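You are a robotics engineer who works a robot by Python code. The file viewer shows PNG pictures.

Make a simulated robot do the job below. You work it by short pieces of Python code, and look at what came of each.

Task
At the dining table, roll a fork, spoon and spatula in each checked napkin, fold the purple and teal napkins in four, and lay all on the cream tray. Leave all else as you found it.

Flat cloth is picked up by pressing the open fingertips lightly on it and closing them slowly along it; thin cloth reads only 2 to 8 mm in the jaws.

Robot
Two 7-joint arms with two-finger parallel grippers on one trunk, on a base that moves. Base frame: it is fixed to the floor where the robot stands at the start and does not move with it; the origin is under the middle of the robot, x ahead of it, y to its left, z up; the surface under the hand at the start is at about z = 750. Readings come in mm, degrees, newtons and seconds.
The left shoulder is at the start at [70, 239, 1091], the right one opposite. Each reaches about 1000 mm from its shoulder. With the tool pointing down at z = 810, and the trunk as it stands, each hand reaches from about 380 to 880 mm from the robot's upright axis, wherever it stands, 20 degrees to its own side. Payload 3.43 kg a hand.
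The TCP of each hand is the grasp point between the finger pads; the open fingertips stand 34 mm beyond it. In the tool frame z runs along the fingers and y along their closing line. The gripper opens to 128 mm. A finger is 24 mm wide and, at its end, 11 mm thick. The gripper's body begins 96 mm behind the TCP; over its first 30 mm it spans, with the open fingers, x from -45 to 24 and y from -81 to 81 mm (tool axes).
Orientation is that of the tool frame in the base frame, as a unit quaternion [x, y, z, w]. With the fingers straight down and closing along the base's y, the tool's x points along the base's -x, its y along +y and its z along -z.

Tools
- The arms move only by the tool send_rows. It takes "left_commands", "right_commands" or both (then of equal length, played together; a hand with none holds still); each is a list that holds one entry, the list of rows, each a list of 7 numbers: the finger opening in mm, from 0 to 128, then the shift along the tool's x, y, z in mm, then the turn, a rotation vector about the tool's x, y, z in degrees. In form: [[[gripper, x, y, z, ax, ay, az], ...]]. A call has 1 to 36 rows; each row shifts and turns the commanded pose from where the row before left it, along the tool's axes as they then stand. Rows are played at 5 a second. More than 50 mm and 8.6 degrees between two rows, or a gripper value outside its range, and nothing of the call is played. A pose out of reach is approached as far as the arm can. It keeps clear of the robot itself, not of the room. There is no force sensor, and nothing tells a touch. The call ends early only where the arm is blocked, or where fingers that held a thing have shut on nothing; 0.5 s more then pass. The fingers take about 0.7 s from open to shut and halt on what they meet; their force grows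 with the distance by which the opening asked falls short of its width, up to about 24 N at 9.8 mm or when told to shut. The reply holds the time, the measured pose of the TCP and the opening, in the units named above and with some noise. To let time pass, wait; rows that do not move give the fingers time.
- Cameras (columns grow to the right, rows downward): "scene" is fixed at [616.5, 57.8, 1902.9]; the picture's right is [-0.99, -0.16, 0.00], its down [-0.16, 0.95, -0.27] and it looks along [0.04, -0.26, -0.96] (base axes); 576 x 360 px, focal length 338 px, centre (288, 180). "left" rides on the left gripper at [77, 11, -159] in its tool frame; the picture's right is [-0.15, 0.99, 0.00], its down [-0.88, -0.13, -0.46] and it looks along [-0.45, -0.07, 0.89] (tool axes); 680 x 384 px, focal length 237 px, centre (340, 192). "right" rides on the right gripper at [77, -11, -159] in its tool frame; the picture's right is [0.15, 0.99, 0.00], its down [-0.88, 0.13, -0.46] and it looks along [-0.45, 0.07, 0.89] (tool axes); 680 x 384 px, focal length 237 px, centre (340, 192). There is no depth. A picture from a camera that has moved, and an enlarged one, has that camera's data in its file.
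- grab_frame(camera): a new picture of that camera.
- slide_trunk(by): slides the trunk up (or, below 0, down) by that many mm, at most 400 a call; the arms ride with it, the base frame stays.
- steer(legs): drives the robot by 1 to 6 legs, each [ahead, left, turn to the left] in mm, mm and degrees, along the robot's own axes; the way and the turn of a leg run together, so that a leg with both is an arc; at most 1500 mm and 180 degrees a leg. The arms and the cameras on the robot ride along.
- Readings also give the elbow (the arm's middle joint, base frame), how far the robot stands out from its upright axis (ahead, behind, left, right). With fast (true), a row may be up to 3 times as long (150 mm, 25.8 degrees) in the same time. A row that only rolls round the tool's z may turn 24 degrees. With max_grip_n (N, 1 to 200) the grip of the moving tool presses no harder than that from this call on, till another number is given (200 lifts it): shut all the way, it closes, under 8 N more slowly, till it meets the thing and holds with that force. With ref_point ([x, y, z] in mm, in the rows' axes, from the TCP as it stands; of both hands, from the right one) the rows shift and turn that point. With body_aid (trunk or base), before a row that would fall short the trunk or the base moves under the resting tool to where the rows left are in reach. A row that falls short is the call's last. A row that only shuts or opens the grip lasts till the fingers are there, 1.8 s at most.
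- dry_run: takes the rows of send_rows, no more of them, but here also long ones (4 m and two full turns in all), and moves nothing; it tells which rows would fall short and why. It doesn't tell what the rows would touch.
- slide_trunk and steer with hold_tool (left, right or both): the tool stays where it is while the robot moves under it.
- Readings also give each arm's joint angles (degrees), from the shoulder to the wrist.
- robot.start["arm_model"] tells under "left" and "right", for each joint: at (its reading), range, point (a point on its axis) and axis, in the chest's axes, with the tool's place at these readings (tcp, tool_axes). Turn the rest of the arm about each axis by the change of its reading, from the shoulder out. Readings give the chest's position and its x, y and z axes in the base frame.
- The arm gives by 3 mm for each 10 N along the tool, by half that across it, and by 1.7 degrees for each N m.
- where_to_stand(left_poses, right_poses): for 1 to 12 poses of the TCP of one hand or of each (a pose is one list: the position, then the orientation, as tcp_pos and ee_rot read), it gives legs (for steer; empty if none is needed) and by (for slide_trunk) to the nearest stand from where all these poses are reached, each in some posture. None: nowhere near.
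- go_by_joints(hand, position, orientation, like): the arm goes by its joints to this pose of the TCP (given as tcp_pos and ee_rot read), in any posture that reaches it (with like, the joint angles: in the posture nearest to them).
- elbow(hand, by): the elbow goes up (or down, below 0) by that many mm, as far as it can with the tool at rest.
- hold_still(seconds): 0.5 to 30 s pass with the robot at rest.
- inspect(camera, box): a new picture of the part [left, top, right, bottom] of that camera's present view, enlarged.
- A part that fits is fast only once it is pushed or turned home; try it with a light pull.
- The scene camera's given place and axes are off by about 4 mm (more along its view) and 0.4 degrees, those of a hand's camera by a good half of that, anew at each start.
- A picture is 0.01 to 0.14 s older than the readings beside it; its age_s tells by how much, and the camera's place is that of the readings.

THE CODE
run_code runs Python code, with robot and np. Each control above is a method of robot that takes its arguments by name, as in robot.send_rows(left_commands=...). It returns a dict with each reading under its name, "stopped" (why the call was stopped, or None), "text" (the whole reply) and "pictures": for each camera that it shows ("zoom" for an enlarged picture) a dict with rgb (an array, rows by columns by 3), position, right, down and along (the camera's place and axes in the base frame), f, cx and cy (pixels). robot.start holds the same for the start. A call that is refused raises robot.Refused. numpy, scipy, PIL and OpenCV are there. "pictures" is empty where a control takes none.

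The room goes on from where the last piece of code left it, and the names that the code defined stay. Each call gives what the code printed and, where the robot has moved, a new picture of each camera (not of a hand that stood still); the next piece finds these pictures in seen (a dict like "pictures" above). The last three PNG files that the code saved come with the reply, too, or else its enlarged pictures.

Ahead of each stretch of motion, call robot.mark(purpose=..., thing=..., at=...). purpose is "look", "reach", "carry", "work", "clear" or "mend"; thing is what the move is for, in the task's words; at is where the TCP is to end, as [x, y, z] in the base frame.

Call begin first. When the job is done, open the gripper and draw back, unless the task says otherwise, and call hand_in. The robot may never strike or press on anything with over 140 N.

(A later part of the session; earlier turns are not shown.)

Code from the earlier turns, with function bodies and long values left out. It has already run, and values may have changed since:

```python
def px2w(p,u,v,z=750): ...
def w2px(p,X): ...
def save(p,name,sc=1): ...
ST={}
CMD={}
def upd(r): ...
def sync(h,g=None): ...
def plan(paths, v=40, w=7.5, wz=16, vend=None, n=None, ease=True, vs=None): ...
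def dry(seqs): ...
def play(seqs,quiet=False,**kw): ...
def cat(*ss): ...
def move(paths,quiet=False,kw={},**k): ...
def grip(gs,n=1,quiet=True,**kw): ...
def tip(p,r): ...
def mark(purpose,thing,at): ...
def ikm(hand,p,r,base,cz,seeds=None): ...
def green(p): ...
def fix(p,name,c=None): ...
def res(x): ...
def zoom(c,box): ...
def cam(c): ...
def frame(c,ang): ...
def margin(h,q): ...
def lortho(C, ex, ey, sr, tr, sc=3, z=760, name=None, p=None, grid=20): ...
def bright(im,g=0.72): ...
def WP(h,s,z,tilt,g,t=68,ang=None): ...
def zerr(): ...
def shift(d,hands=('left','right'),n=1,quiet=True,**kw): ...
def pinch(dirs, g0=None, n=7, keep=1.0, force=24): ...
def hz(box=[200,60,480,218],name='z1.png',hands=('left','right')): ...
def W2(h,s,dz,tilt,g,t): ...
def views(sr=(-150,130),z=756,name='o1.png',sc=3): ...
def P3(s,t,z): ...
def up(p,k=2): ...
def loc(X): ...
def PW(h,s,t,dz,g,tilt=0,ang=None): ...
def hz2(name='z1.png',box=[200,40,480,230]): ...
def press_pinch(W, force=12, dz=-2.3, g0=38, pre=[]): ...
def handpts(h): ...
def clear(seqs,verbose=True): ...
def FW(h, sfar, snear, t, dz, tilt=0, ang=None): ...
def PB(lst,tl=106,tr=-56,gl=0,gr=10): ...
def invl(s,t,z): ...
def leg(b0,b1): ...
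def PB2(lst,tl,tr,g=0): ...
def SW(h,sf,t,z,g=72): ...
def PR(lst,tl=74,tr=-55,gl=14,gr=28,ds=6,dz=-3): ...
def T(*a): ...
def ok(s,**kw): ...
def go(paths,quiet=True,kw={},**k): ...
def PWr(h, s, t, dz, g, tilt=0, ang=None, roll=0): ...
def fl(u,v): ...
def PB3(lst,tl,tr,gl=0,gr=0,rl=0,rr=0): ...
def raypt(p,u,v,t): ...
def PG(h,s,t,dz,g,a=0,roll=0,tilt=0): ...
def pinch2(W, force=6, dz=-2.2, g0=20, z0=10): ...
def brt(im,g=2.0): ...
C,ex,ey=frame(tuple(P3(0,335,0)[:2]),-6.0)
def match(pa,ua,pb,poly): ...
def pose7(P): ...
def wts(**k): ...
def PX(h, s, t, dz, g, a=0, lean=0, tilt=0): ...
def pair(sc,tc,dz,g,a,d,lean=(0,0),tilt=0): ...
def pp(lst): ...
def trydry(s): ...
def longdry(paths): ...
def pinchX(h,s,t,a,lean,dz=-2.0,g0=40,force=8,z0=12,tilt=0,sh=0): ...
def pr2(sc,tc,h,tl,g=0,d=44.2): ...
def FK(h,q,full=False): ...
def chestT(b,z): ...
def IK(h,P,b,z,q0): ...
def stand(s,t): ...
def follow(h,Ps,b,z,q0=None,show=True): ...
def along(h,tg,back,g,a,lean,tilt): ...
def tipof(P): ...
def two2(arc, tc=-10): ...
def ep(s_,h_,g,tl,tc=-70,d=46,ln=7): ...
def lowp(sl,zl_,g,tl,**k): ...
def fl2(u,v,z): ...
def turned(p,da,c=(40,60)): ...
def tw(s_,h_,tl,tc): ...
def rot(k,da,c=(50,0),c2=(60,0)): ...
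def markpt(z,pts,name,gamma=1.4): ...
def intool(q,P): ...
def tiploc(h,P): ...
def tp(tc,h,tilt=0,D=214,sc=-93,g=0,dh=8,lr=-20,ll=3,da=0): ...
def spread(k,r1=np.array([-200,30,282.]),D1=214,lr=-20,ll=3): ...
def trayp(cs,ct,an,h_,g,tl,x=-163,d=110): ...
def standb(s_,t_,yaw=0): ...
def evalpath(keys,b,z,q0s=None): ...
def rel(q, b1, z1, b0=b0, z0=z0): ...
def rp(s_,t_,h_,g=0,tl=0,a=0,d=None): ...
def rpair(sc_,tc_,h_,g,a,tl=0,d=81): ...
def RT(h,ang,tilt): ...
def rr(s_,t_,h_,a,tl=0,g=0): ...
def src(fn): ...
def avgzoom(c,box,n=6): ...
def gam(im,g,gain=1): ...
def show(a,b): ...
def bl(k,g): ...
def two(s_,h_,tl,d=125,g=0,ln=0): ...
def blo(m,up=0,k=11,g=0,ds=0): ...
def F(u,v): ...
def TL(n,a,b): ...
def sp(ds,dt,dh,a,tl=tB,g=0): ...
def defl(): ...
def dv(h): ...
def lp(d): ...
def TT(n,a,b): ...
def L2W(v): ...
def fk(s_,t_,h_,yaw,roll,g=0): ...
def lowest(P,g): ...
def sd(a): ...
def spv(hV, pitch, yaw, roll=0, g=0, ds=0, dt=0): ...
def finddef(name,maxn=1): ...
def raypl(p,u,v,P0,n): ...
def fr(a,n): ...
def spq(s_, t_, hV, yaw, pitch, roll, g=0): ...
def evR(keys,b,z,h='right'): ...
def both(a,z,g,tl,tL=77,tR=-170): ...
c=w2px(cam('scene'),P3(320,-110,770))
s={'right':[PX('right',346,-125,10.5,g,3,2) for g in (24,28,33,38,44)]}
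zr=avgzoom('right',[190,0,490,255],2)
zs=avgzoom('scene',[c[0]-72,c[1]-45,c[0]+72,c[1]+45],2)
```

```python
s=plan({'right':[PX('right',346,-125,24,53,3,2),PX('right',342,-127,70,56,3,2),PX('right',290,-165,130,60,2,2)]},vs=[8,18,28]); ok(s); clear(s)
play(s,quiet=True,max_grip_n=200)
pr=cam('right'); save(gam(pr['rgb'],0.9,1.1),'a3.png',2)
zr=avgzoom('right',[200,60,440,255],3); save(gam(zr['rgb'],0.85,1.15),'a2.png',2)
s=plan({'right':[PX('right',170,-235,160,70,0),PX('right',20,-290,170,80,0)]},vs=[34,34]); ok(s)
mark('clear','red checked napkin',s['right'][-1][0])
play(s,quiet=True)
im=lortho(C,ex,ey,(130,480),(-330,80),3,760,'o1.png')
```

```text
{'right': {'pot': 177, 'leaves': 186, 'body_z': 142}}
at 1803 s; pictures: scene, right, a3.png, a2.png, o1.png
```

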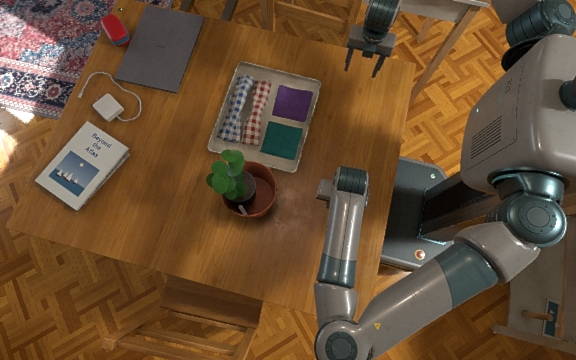

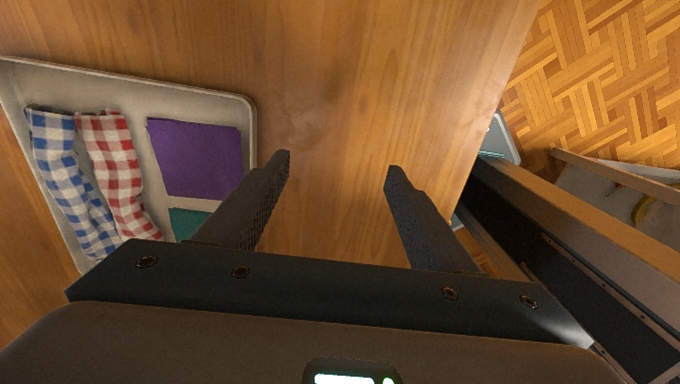

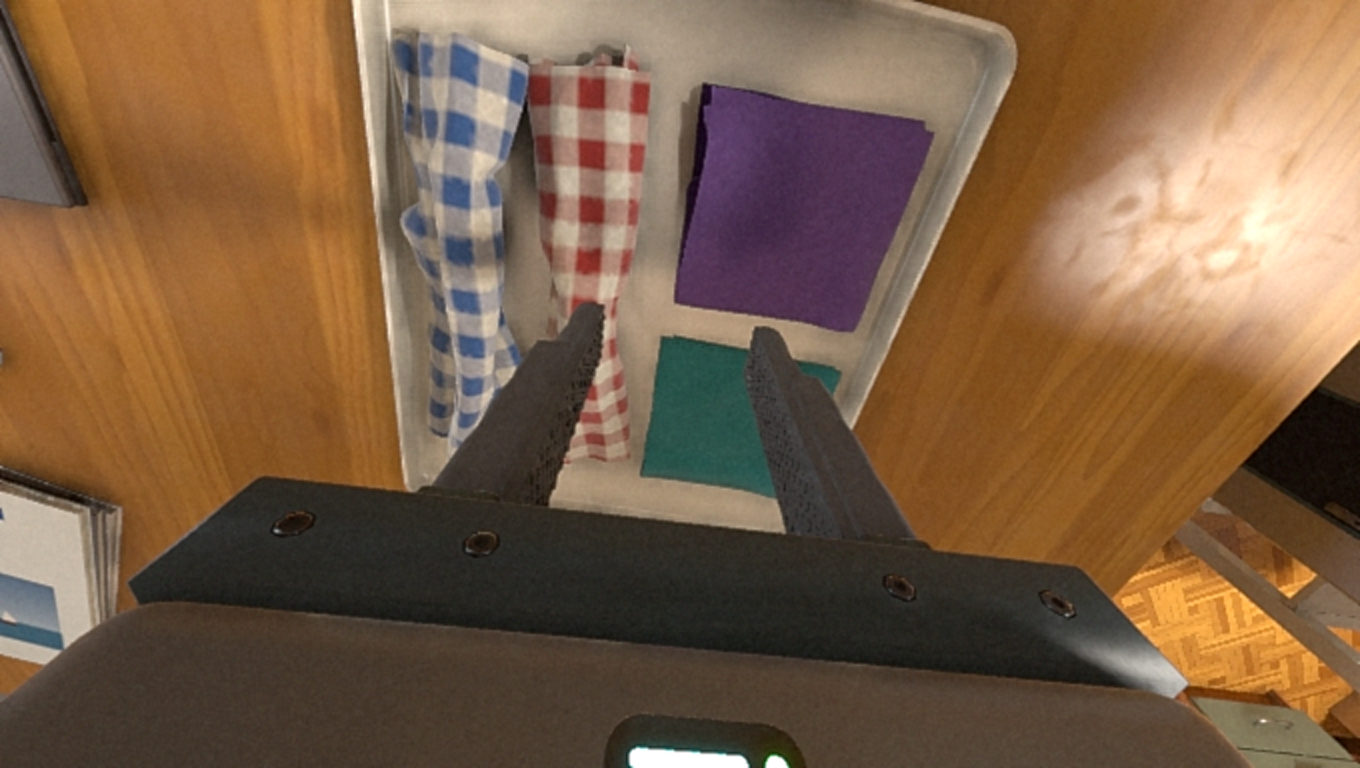

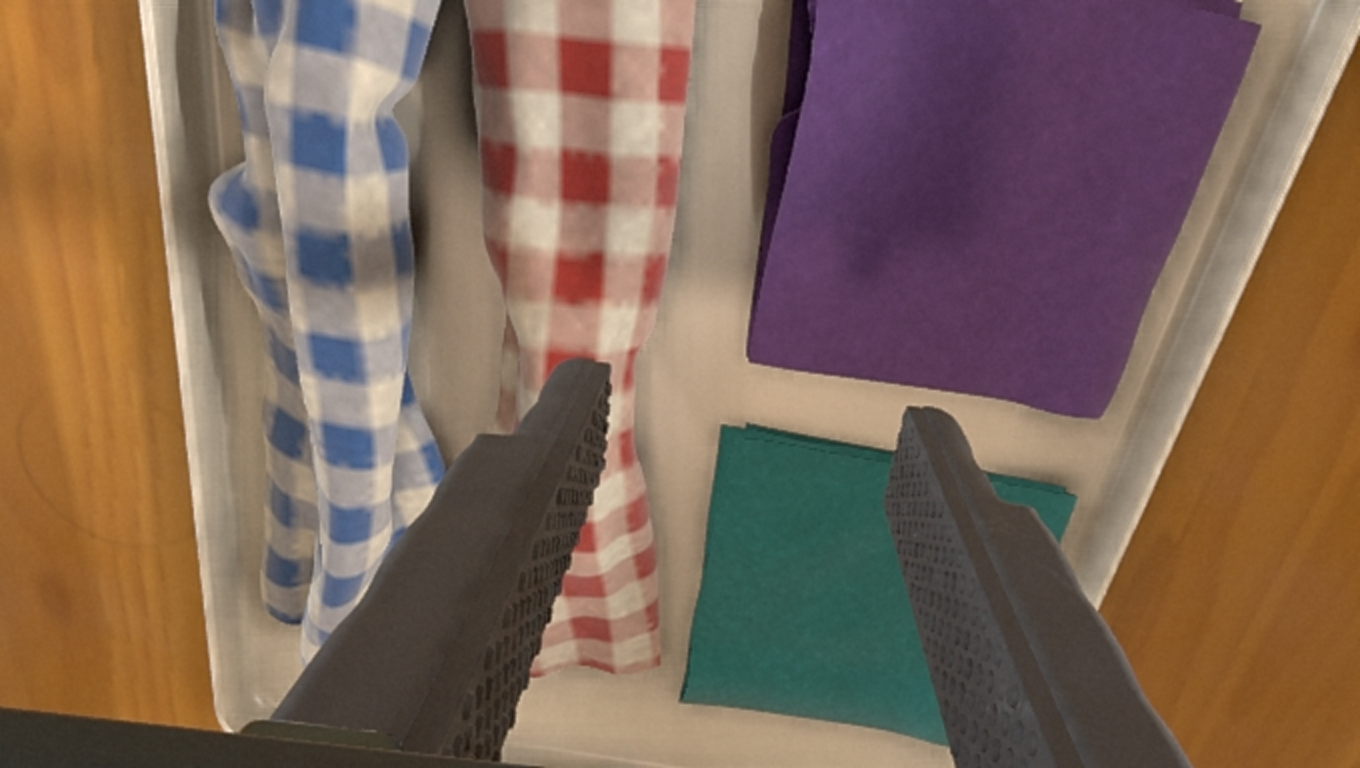

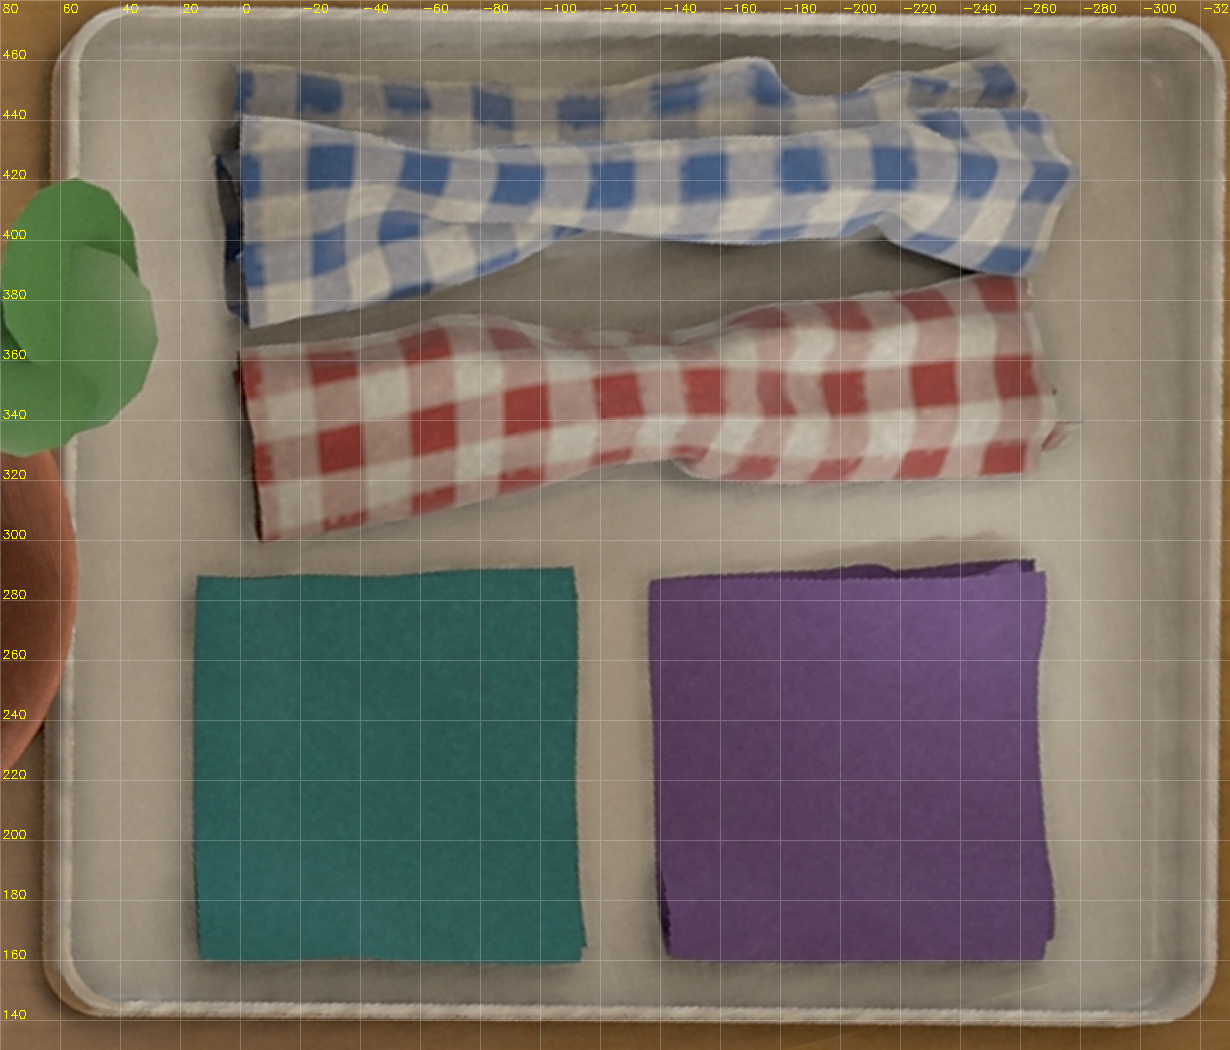

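```python
keysB=[PX('right',200,-230,150,60,0),PX('right',415,-128,55,50,0),PX('right',417,-128,5,20,0),PX('right',385,-128,50,20,0),PX('right',436,-128,9,20,0),PX('right',430,-128,80,44,0)]
for sb,tb in [(-415,-60),(-390,-60),(-370,-60),(-415,0),(-390,0),(-370,0),(-390,40)]:
    for z in (1130,1180,1234):
        es,qs=evR(keysB,standb(sb,tb,0),z); print(sb,tb,round(z),es,qs[4])
c=w2px(cam('scene'),P3(415,-130,765))
zs=avgzoom('scene',[c[0]-30,c[1]-40,c[0]+30,c[1]+40],6); save(gam(zs['rgb'],0.8,1.2),'a1.png',3)
zr=avgzoom('right',[10,90,170,270],6); save(gam(zr['rgb'],0.8,1.2),'a2.png',2)
```

```text
-415 -60 1130 [ 0.   8.3 14.   0.  28.2 18.7] [  84.   -8. -109.   10.  107.  -77.  -72.]
-415 -60 1180 [ 0.  12.5 20.8  0.  34.6 21.6] [  80.   -8. -109.   10.  106.  -73.  -72.]
-415 -60 1234 [ 0.  19.9 30.9  0.  44.4 27.6] [  76.   -8. -108.   10.  103.  -69.  -72.]
-390 -60 1130 [0. 0. 0. 0. 9. 0.] [  83.   -8. -107.   10.  105.  -80.  -72.]
-390 -60 1180 [ 0.   0.1  1.8  0.  15.6  2.5] [  80.   -8. -107.   10.  104.  -75.  -72.]
-390 -60 1234 [ 0.   1.  12.1  0.  25.5  8.5] [  76.   -8. -108.   10.  103.  -70.  -72.]
-370 -60 1130 [0. 0. 0. 0. 0. 0.] [  85.   -2. -107.   26.  103.  -78.  -62.]
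-370 -60 1180 [0.  0.  0.  0.  0.5 0. ] [  79.   -8. -106.   11.  103.  -77.  -71.]
-370 -60 1234 [ 0.   0.   0.   0.  10.5  6.1] [  75.   -8. -107.   10.  102.  -72.  -71.]
-415 0 1130 [ 0.   0.2  5.5  0.  19.8 10.2] [  83.   -4. -108.   10.  106.  -78.  -77.]
-415 0 1180 [ 0.   4.  12.3  0.  26.3 13.2] [  80.   -4. -108.   10.  105.  -74.  -76.]
-415 0 1234 [ 0.  11.4 22.5  0.  36.2 19.2] [  76.   -4. -108.   10.  105.  -69.  -76.]
-390 0 1130 [0.  0.  0.  0.  0.5 0. ] [  83.   -4. -107.   11.  105.  -81.  -76.]
-390 0 1180 [0.  0.  0.  0.  7.1 5.7] [  80.   -4. -107.   10.  104.  -76.  -76.]
-390 0 1234 [ 0.   0.1  3.5  0.  17.1  0. ] [  76.   -4. -107.   10.  103.  -71.  -76.]
-370 0 1130 [0. 0. 0. 0. 0. 0.] [  87.    6. -108.   36.  103.  -77.  -62.]
-370 0 1180 [0. 0. 0. 0. 0. 0.] [  82.    4. -108.   29.  102.  -74.  -65.]
-370 0 1234 [0.  0.  0.  0.  1.9 0. ] [  75.   -4. -106.   10.  102.  -73.  -76.]
-390 40 1130 [0. 0. 0. 0. 0. 0.] [  85.    4. -107.   22.  105.  -79.  -73.]
-390 40 1180 [0.  0.  0.  0.  3.4 9.4] [  80.   -1. -107.   10.  105.  -77.  -79.]
-390 40 1234 [ 0.   0.   0.1  0.  13.4  3.3] [  76.   -1. -107.   10.  104.  -72.  -79.]
at 1803 s; pictures: a1.png, a2.png
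```

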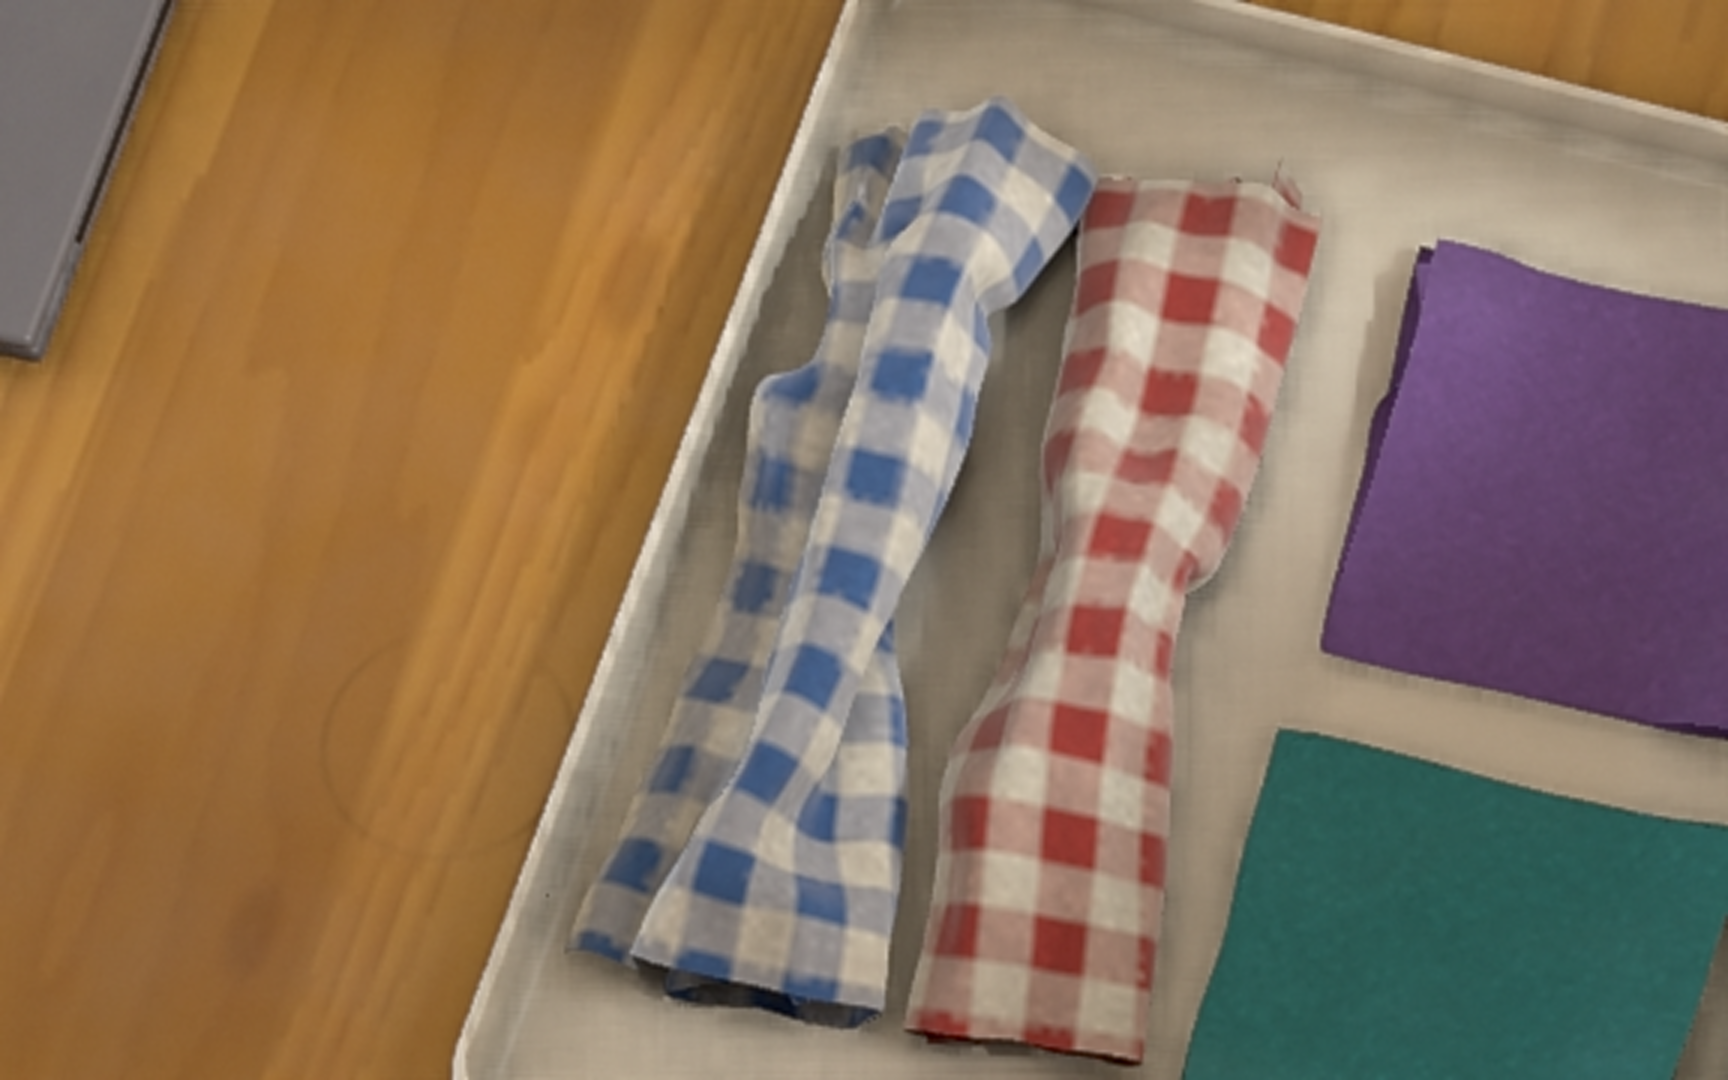

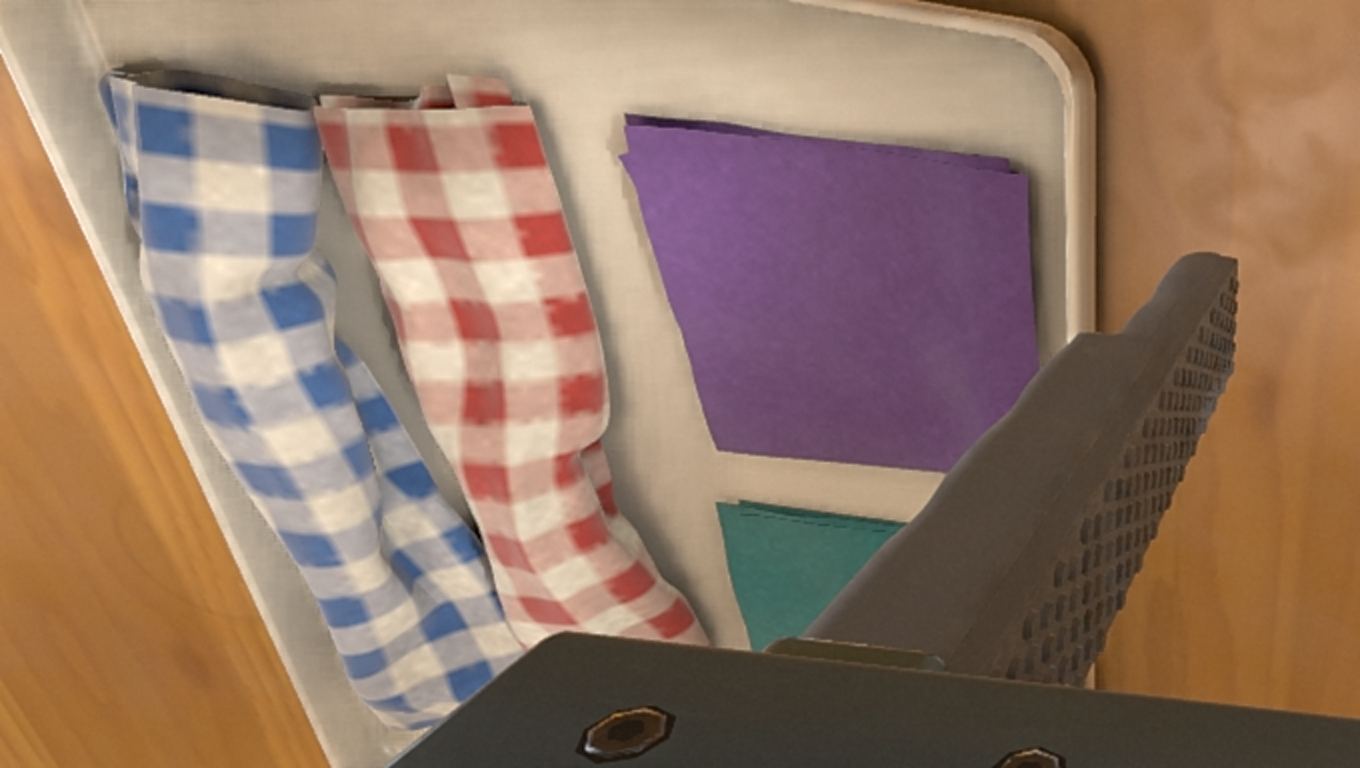

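```python
def T3(n,a,b): 
    print(n,end=' '); return T((zs,a[0]/3,a[1]/3),(zr,b[0]/2,b[1]/2))
T3('blue right end near corner',(1095,175),(322,112))
T3('blue right end top',(1000,98),(165,92))
T3('blue sq1 top',(998,125),(162,130))
T3('blue sq2 top',(966,200),(172,228))
T3('blue sq3 top',(928,280),(185,318))
T3('blue sq4 top',(902,374),(222,402))
T3('blue sq5 top',(874,474),(266,480))
T3('blue sq6 top',(845,575),(305,545))
T3('blue sq7 top',(812,677),(335,598))
T3('blue sq8 top',(765,768),(357,642))
T3('red sq1',(1208,215),(412,148))
T3('red sq3',(1170,392),(476,318))
T3('red sq5',(1118,537),(490,482))
T3('red sq7',(1078,730),(535,578))
T3('red right far corner',(1100,180),(317,102))
T3('red right near corner',(1320,215),(532,107))
for n,uv,z in [('blue left near corner',(886,1012),760),('blue left tail corner',(568,950),756),('blue left top far',(632,958),778),('bump',(755,385),770),('tail t-130',(735,580),756),('tail right',(838,145),760),('red left near',(1143,1063),760),('red left far',(905,1028),762)]:
    print(n,loc(px2w(zs,uv[0]/3,uv[1]/3,z)))
```

```text
blue right end near corner [ 385.8 -256.8   16.6] [2. 2.]
blue right end top [ 413.1 -262.1   34.6] [2.6 2.6]
blue sq1 top [ 410.4 -251.4   40.4] [1.4 1.4]
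blue sq2 top [ 410.  -222.7   48.1] [0.9 0.9]
blue sq3 top [ 411.6 -194.2   53. ] [0.5 0.5]
blue sq4 top [ 410.  -164.9   54.1] [0. 0.]
blue sq5 top [ 408.3 -134.6   53. ] [0.2 0.2]
blue sq6 top [ 408.  -105.7   50.1] [0.1 0.1]
blue sq7 top [409.8 -77.7  45.3] [1.3 1.3]
blue sq8 top [415.4 -51.4  39.8] [1.3 1.3]
red sq1 [ 351.4 -250.7   23.6] [0.1 0.1]
red sq3 [ 345.4 -193.6   25.9] [0.1 0.1]
red sq5 [ 341.9 -138.4   43.6] [0.4 0.4]
red sq7 [341.8 -88.1  33.6] [3.7 3.7]
red right far corner [ 386.1 -258.5   14.6] [0. 0.]
red right near corner [ 323.1 -266.1    9.5] [1.2 1.2]
blue left near corner [369.8  -3.   10. ]
blue left tail corner [459.5   1.1   6. ]
blue left top far [435.    6.4  28. ]
bump [ 458.6 -168.3   20. ]
tail t-130 [ 450.  -116.2    6. ]
tail right [ 462.6 -252.3   10. ]
red left near [298.9  -7.2  10. ]
red left far [363.    0.8  12. ]
at 1803 s; pictures: none, as the robot has not moved
```

```python
bB2=standb(-368,-10,0); zB2_=1160
es,qs=evR(keysB,bB2,zB2_); print(es,qs[4])
mark('reach','blue checked napkin',PX('right',412,-129,5.5,52,0)[0])
r=robot.steer(legs=[leg(ST['robot x, y, heading'],bB2)]); upd(r); print(r['stopped'],ST['robot x, y, heading'],bB2)
r=robot.slide_trunk(by=float(zB2_-ST['chest position'][2])); upd(r); print(r['stopped'],ST['chest position']); sync('left',30); sync('right',80)
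print(loc(tipof(CMD['left'])),loc(tipof(CMD['right'])))
s=plan({'right':[PX('right',200,-195,115,66,0),PX('right',360,-138,105,56,0),PX('right',411,-129,74,54,0)]},vs=[34,34,22]); ok(s); clear(s); clear({'left':[CMD['left']]})
play(s,quiet=True); defl()
zr=avgzoom('right',[220,30,460,255],3); save(gam(zr['rgb'],0.85,1.15),'a2.png',2)
im=lortho(C,ex,ey,(340,480),(-250,-20),5,756,'o1.png',p=cam('right'),grid=10)
```

```text
[0. 0. 0. 0. 0. 0.] [  84.    4. -108.   33.  102.  -75.  -63.]
None [122.8, -303.9, -6.4] [np.float64(129.19674999299812), np.float64(-301.92486573207816), -6.0]
None [130.8, -303.4, 1159.6]
[ 39.3 216.3  63.7] [  66.4 -241.2   93.5]
{'right': {'pot': 211, 'leaves': 189, 'body_z': 202}}
{'left': {'pot': 90, 'leaves': 130, 'body_z': 193}}
left defl s,t,z [ 0.4  0.7 -0.9] rot [0. 0. 0.]
right defl s,t,z [ 0.8  0.4 -0.4] rot [-0.01 -0.16  0.16]
at 1810 s; pictures: scene, right, left, a2.png, o1.png
```

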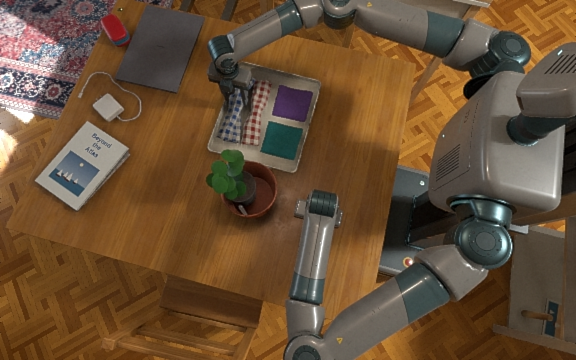

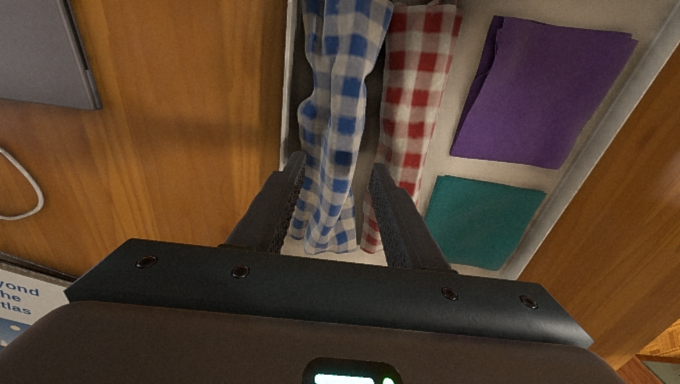

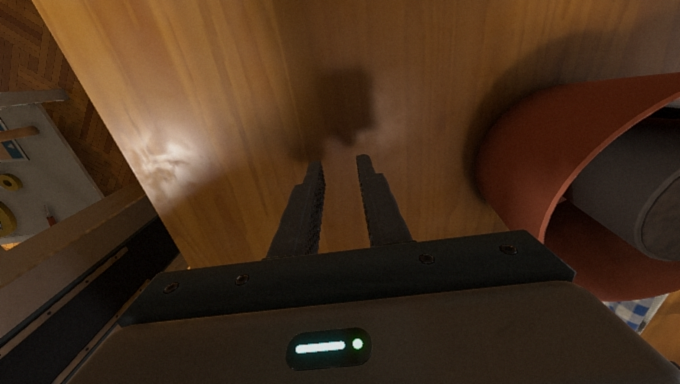

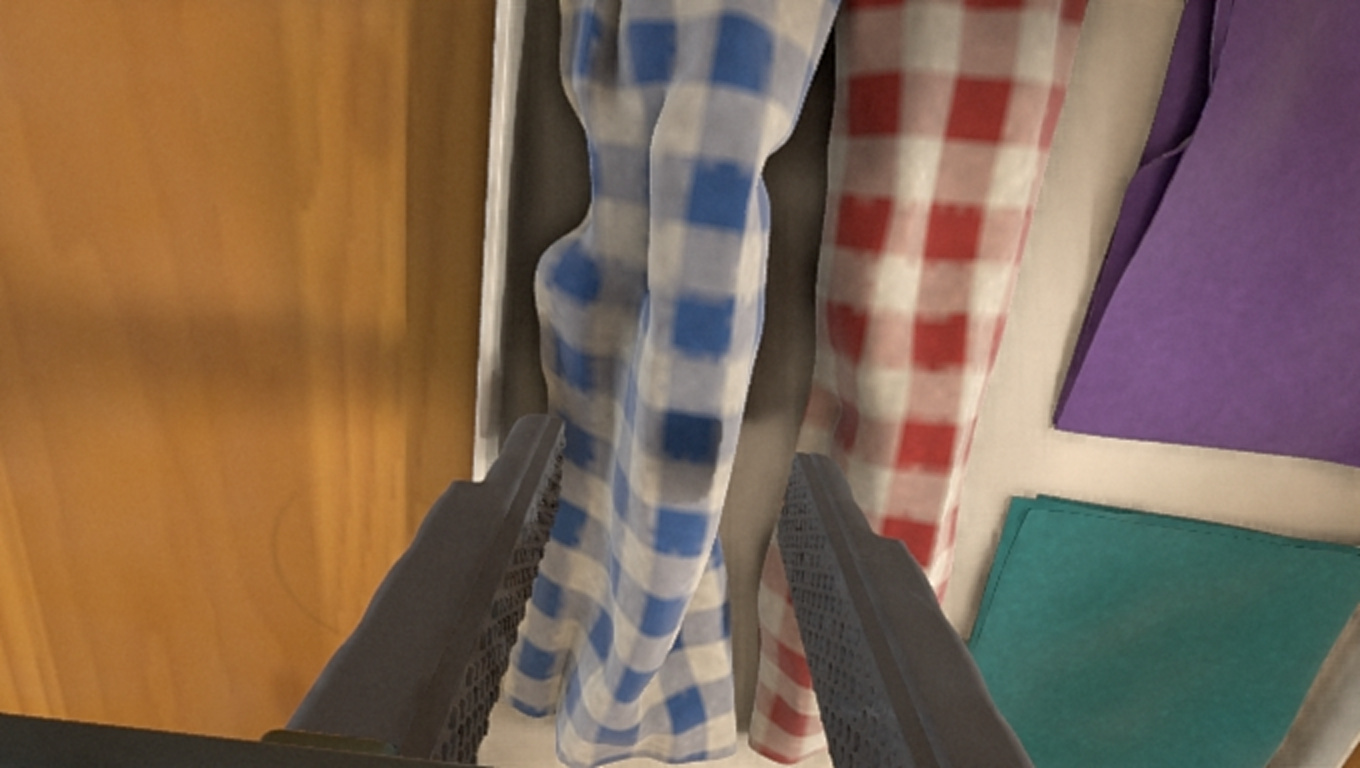

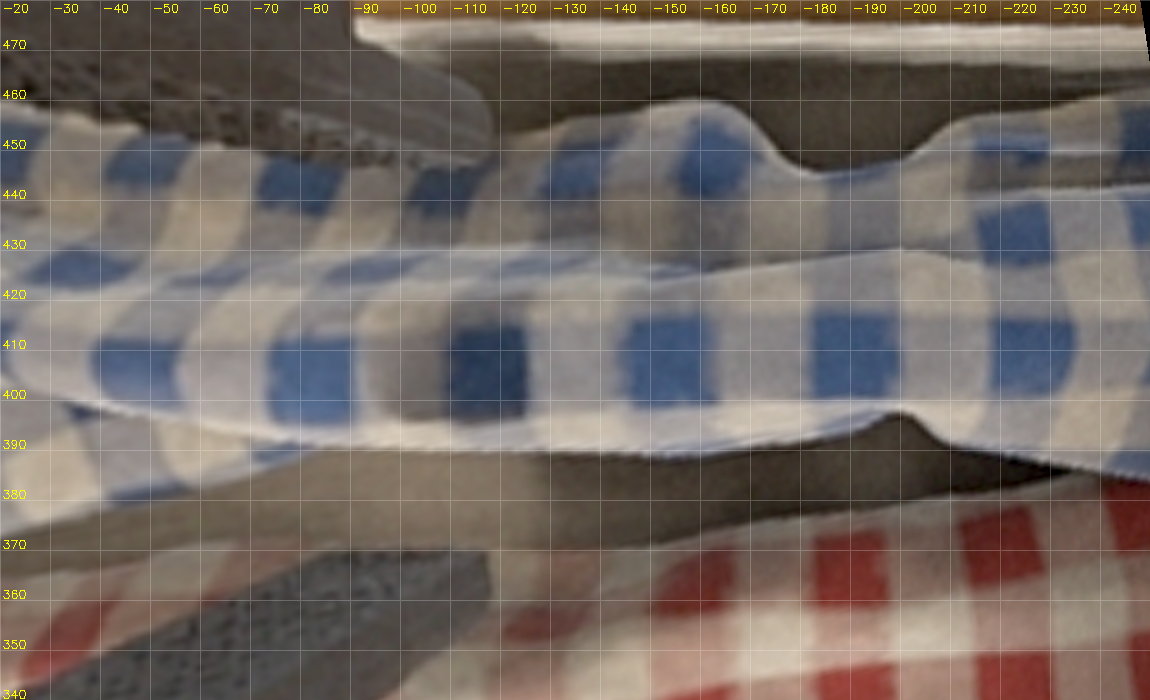

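```python
s=plan({'right':[PX('right',412.5,-129,30,53,0),PX('right',412.5,-129,11,52,0),PX('right',412.5,-129,6.6,52,0)]},vs=[18,9,4]); ok(s)
play(s,quiet=True); defl(); print(zerr()['right'])
zr=avgzoom('right',[230,30,450,240],3); save(gam(zr['rgb'],0.8,1.25),'a2.png',2)
c=w2px(cam('scene'),P3(400,-110,770))
zs=avgzoom('scene',[c[0]-48,c[1]-30,c[0]+48,c[1]+30],3); save(gam(zs['rgb'],0.8,1.2),'a1.png',2)
```

```text
left defl s,t,z [ 0.4  0.7 -1. ] rot [0. 0. 0.]
right defl s,t,z [ 0.8 -0.3 -0.9] rot [0.01 0.16 0.09]
(np.float64(753.9), np.float64(-0.9))
at 1812 s; pictures: scene, right, a2.png, a1.png
```

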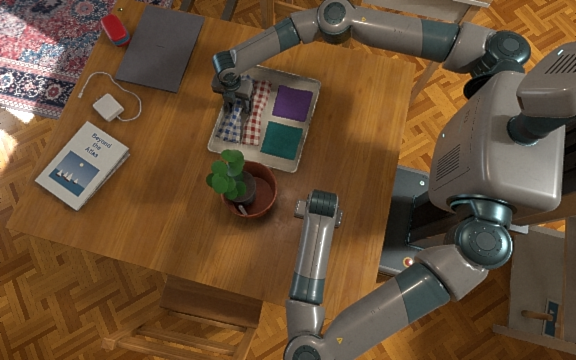

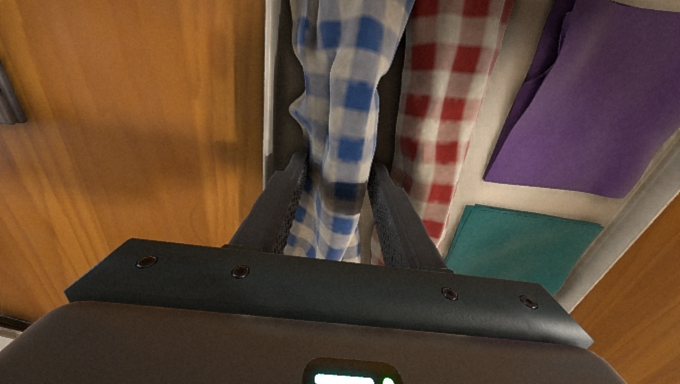

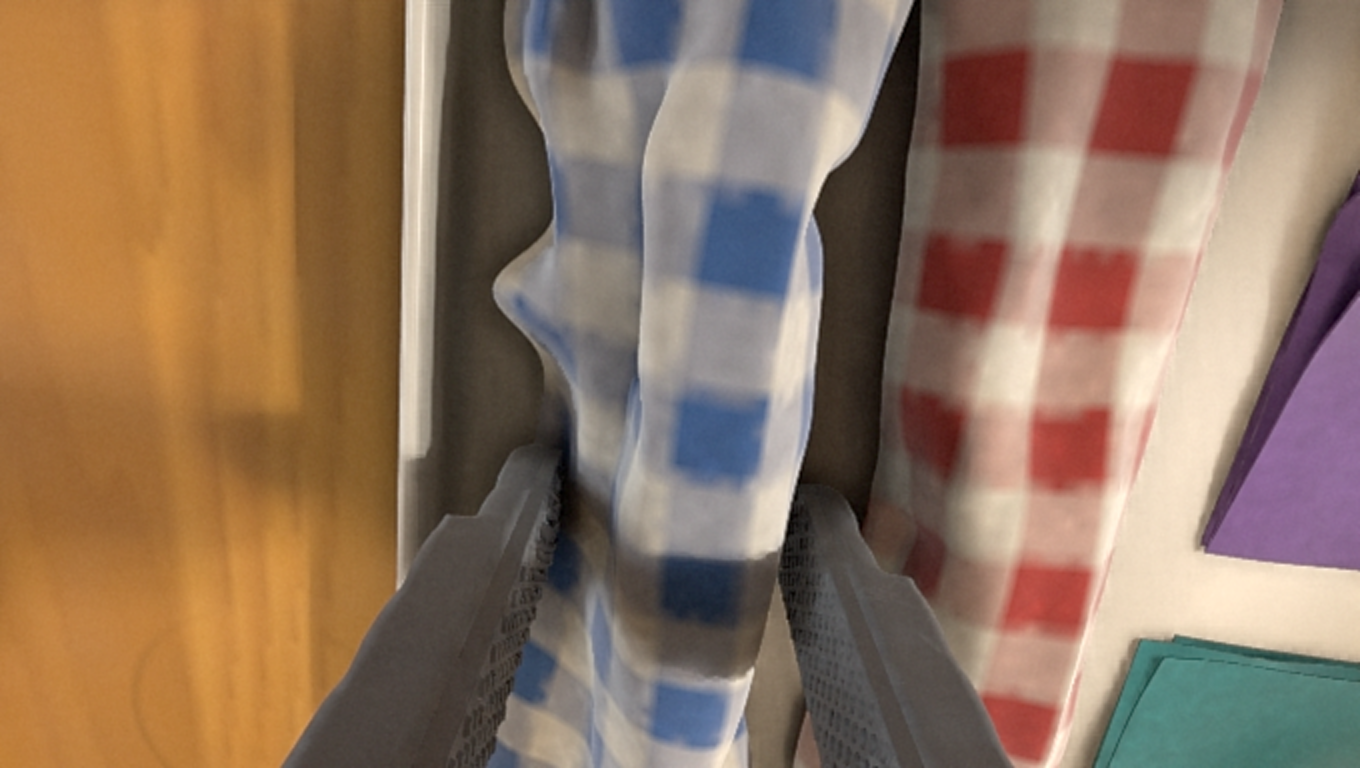

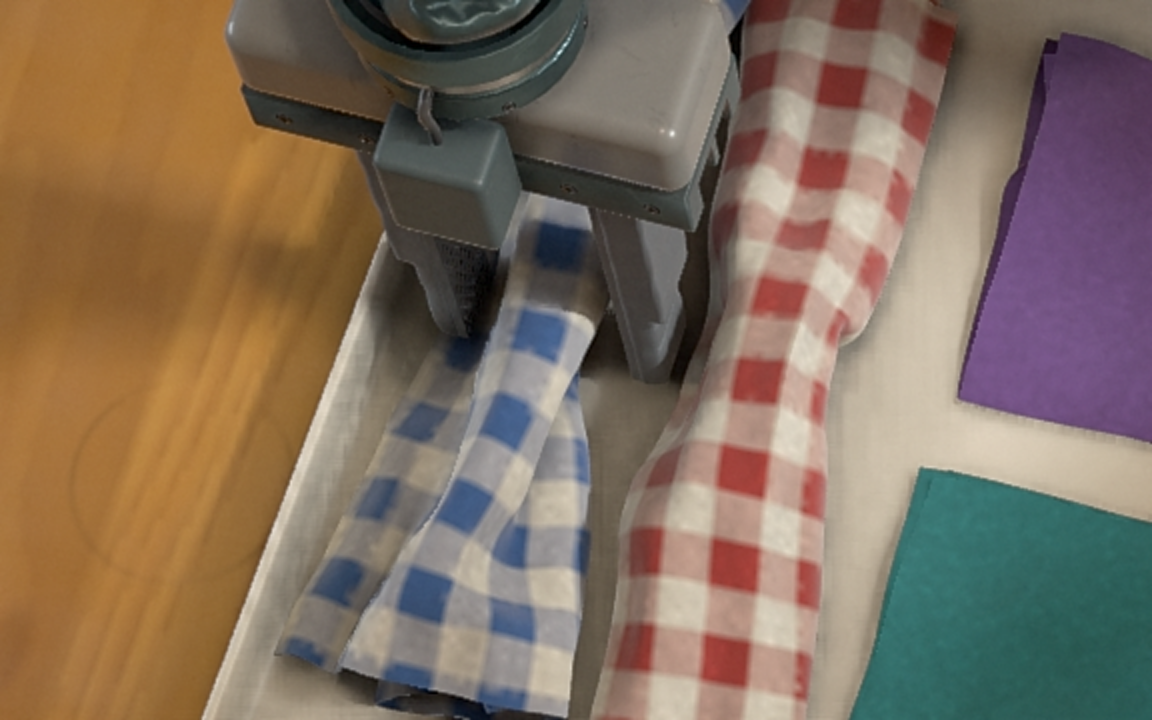

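```python
s=plan({'right':[PX('right',412.5,-129,6.8,0,0)]},n=1); ok(s)
play(s,quiet=True,max_grip_n=6); print(ST['right_opening'],ST['time'])
for i in range(4):
    a_=ST['right_opening']
    r=robot.hold_still(seconds=0.5); upd(r); print(ST['right_opening'],zerr()['right'])
    if abs(ST['right_opening']-a_)<1.0: break
defl()
zr0=avgzoom('right',[230,20,450,240],2); save(gam(zr0['rgb'],0.8,1.25),'a3.png',2)
if ST['right_opening']>9:
    s=plan({'right':[PX('right',412,-129,14,0,0),PX('right',408,-129,30,0,0)]},vs=[5,8]); ok(s)
    mark('work','blue checked napkin',PX('right',432,-129,10,0,0)[0])
    play(s,quiet=True); print(ST['right_opening'],zerr()['right'])
zr=avgzoom('right',[230,20,450,240],2); save(gam(zr['rgb'],0.8,1.25),'a2.png',2)
zs=avgzoom('scene',[c[0]-48,c[1]-30,c[0]+48,c[1]+30],3); save(gam(zs['rgb'],0.8,1.2),'a1.png',2)
```

```text
15.2 1814.9
15.2 (np.float64(754.3), np.float64(-0.7))
left defl s,t,z [ 0.4  0.7 -1. ] rot [0. 0. 0.]
right defl s,t,z [ 1.1  0.2 -0.7] rot [-0.32  0.18  0.16]
13.2 (np.float64(776.8), np.float64(-1.4))
at 1817 s; pictures: scene, right, a3.png, a2.png, a1.png
```

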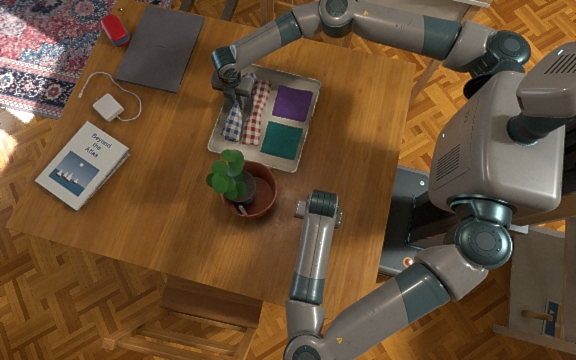

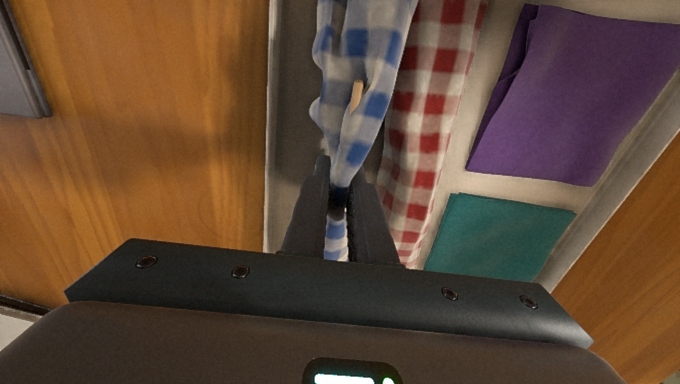

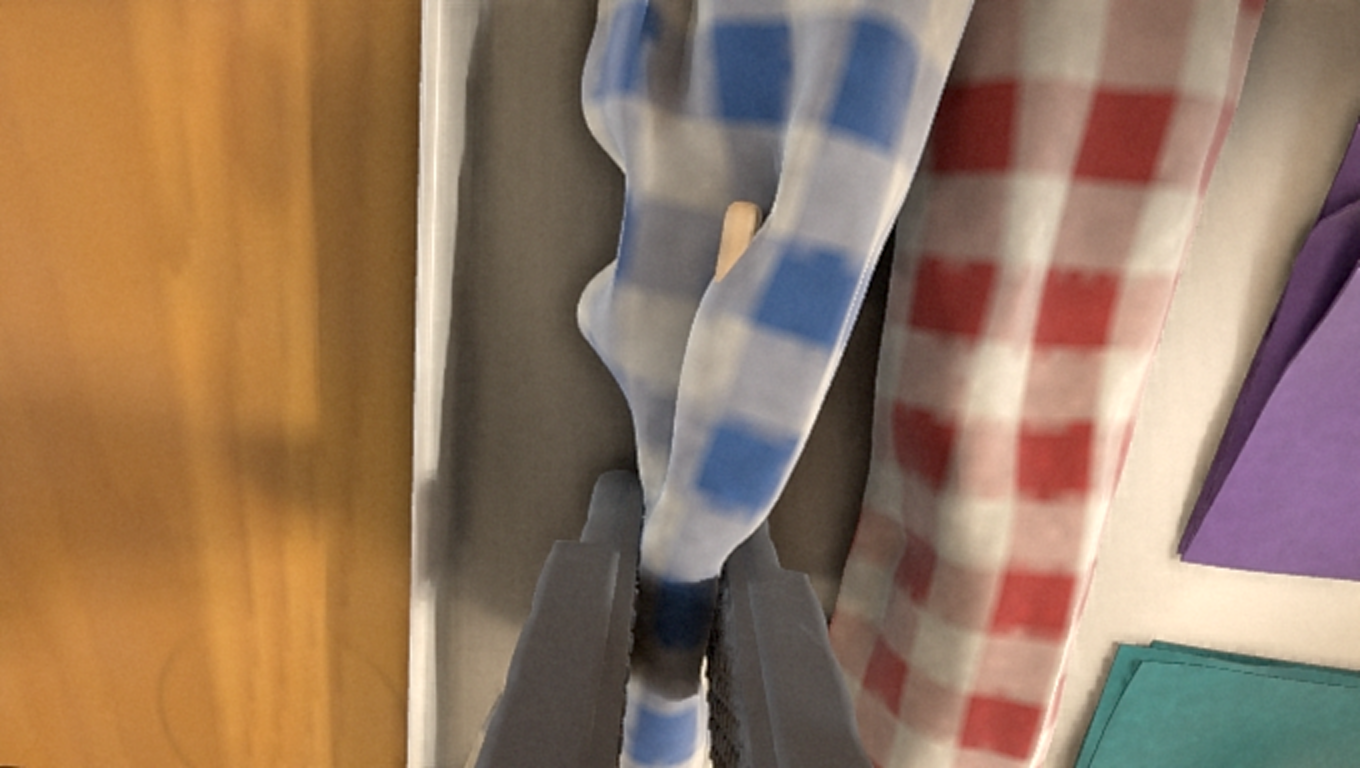

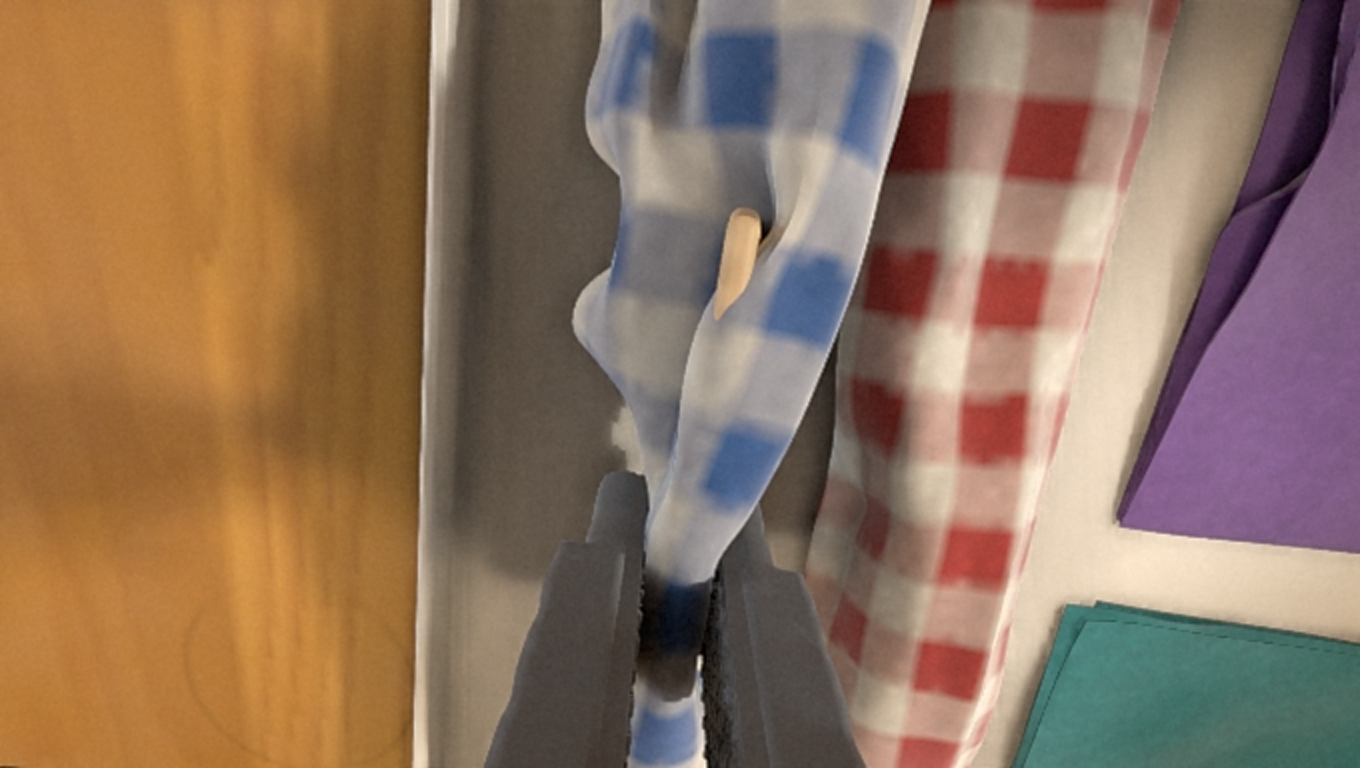

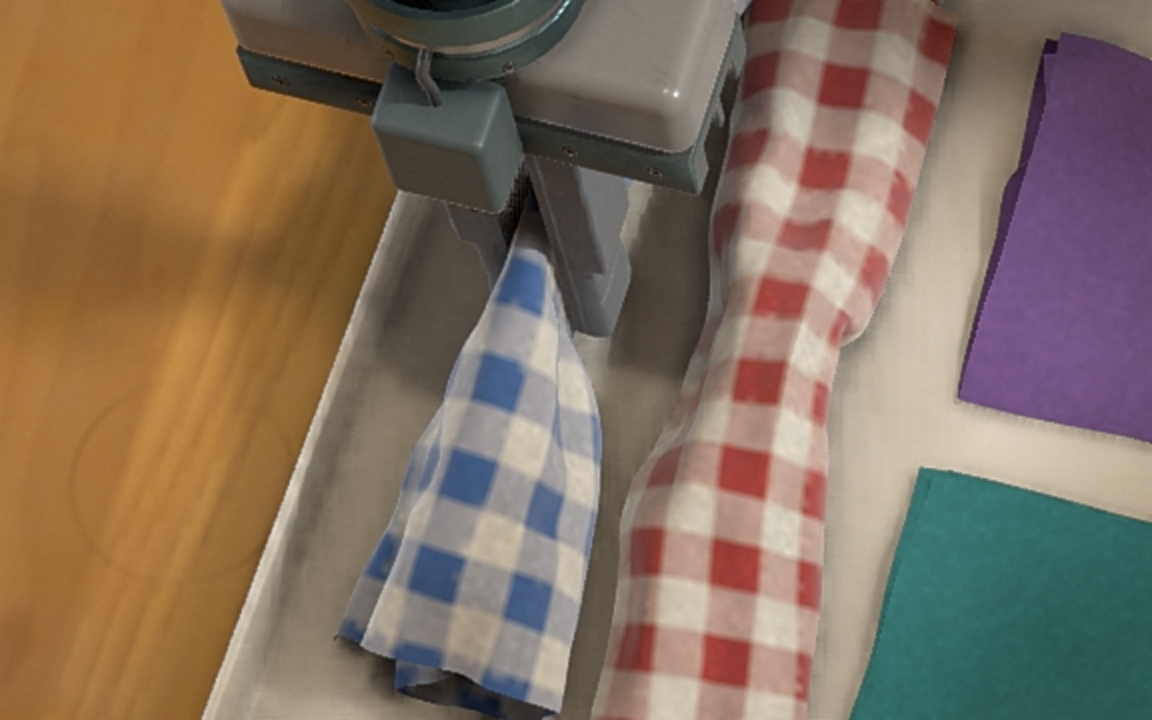

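```python
s=plan({'right':[PX('right',419,-129,24,0,0,0,7),PX('right',429,-129,14,0,0,0,21)]},vs=[6,5],w=4); ok(s)
print([round(lowest(q,13),1) for q in s['right']])
play(s,quiet=True); print(ST['right_opening'],zerr()['right'])
zr=avgzoom('right',[230,20,450,240],2); save(gam(zr['rgb'],0.8,1.25),'a2.png',2)
zs=avgzoom('scene',[c[0]-56,c[1]-40,c[0]+56,c[1]+30],3); save(gam(zs['rgb'],0.8,1.2),'a1.png',2)
```

```text
[np.float64(27.8), np.float64(23.6), np.float64(19.9), np.float64(16.5), np.float64(12.9), np.float64(9.2), np.float64(7.7)]
13.2 (np.float64(759.5), np.float64(-0.4))
at 1823 s; pictures: scene, right, a2.png, a1.png
```

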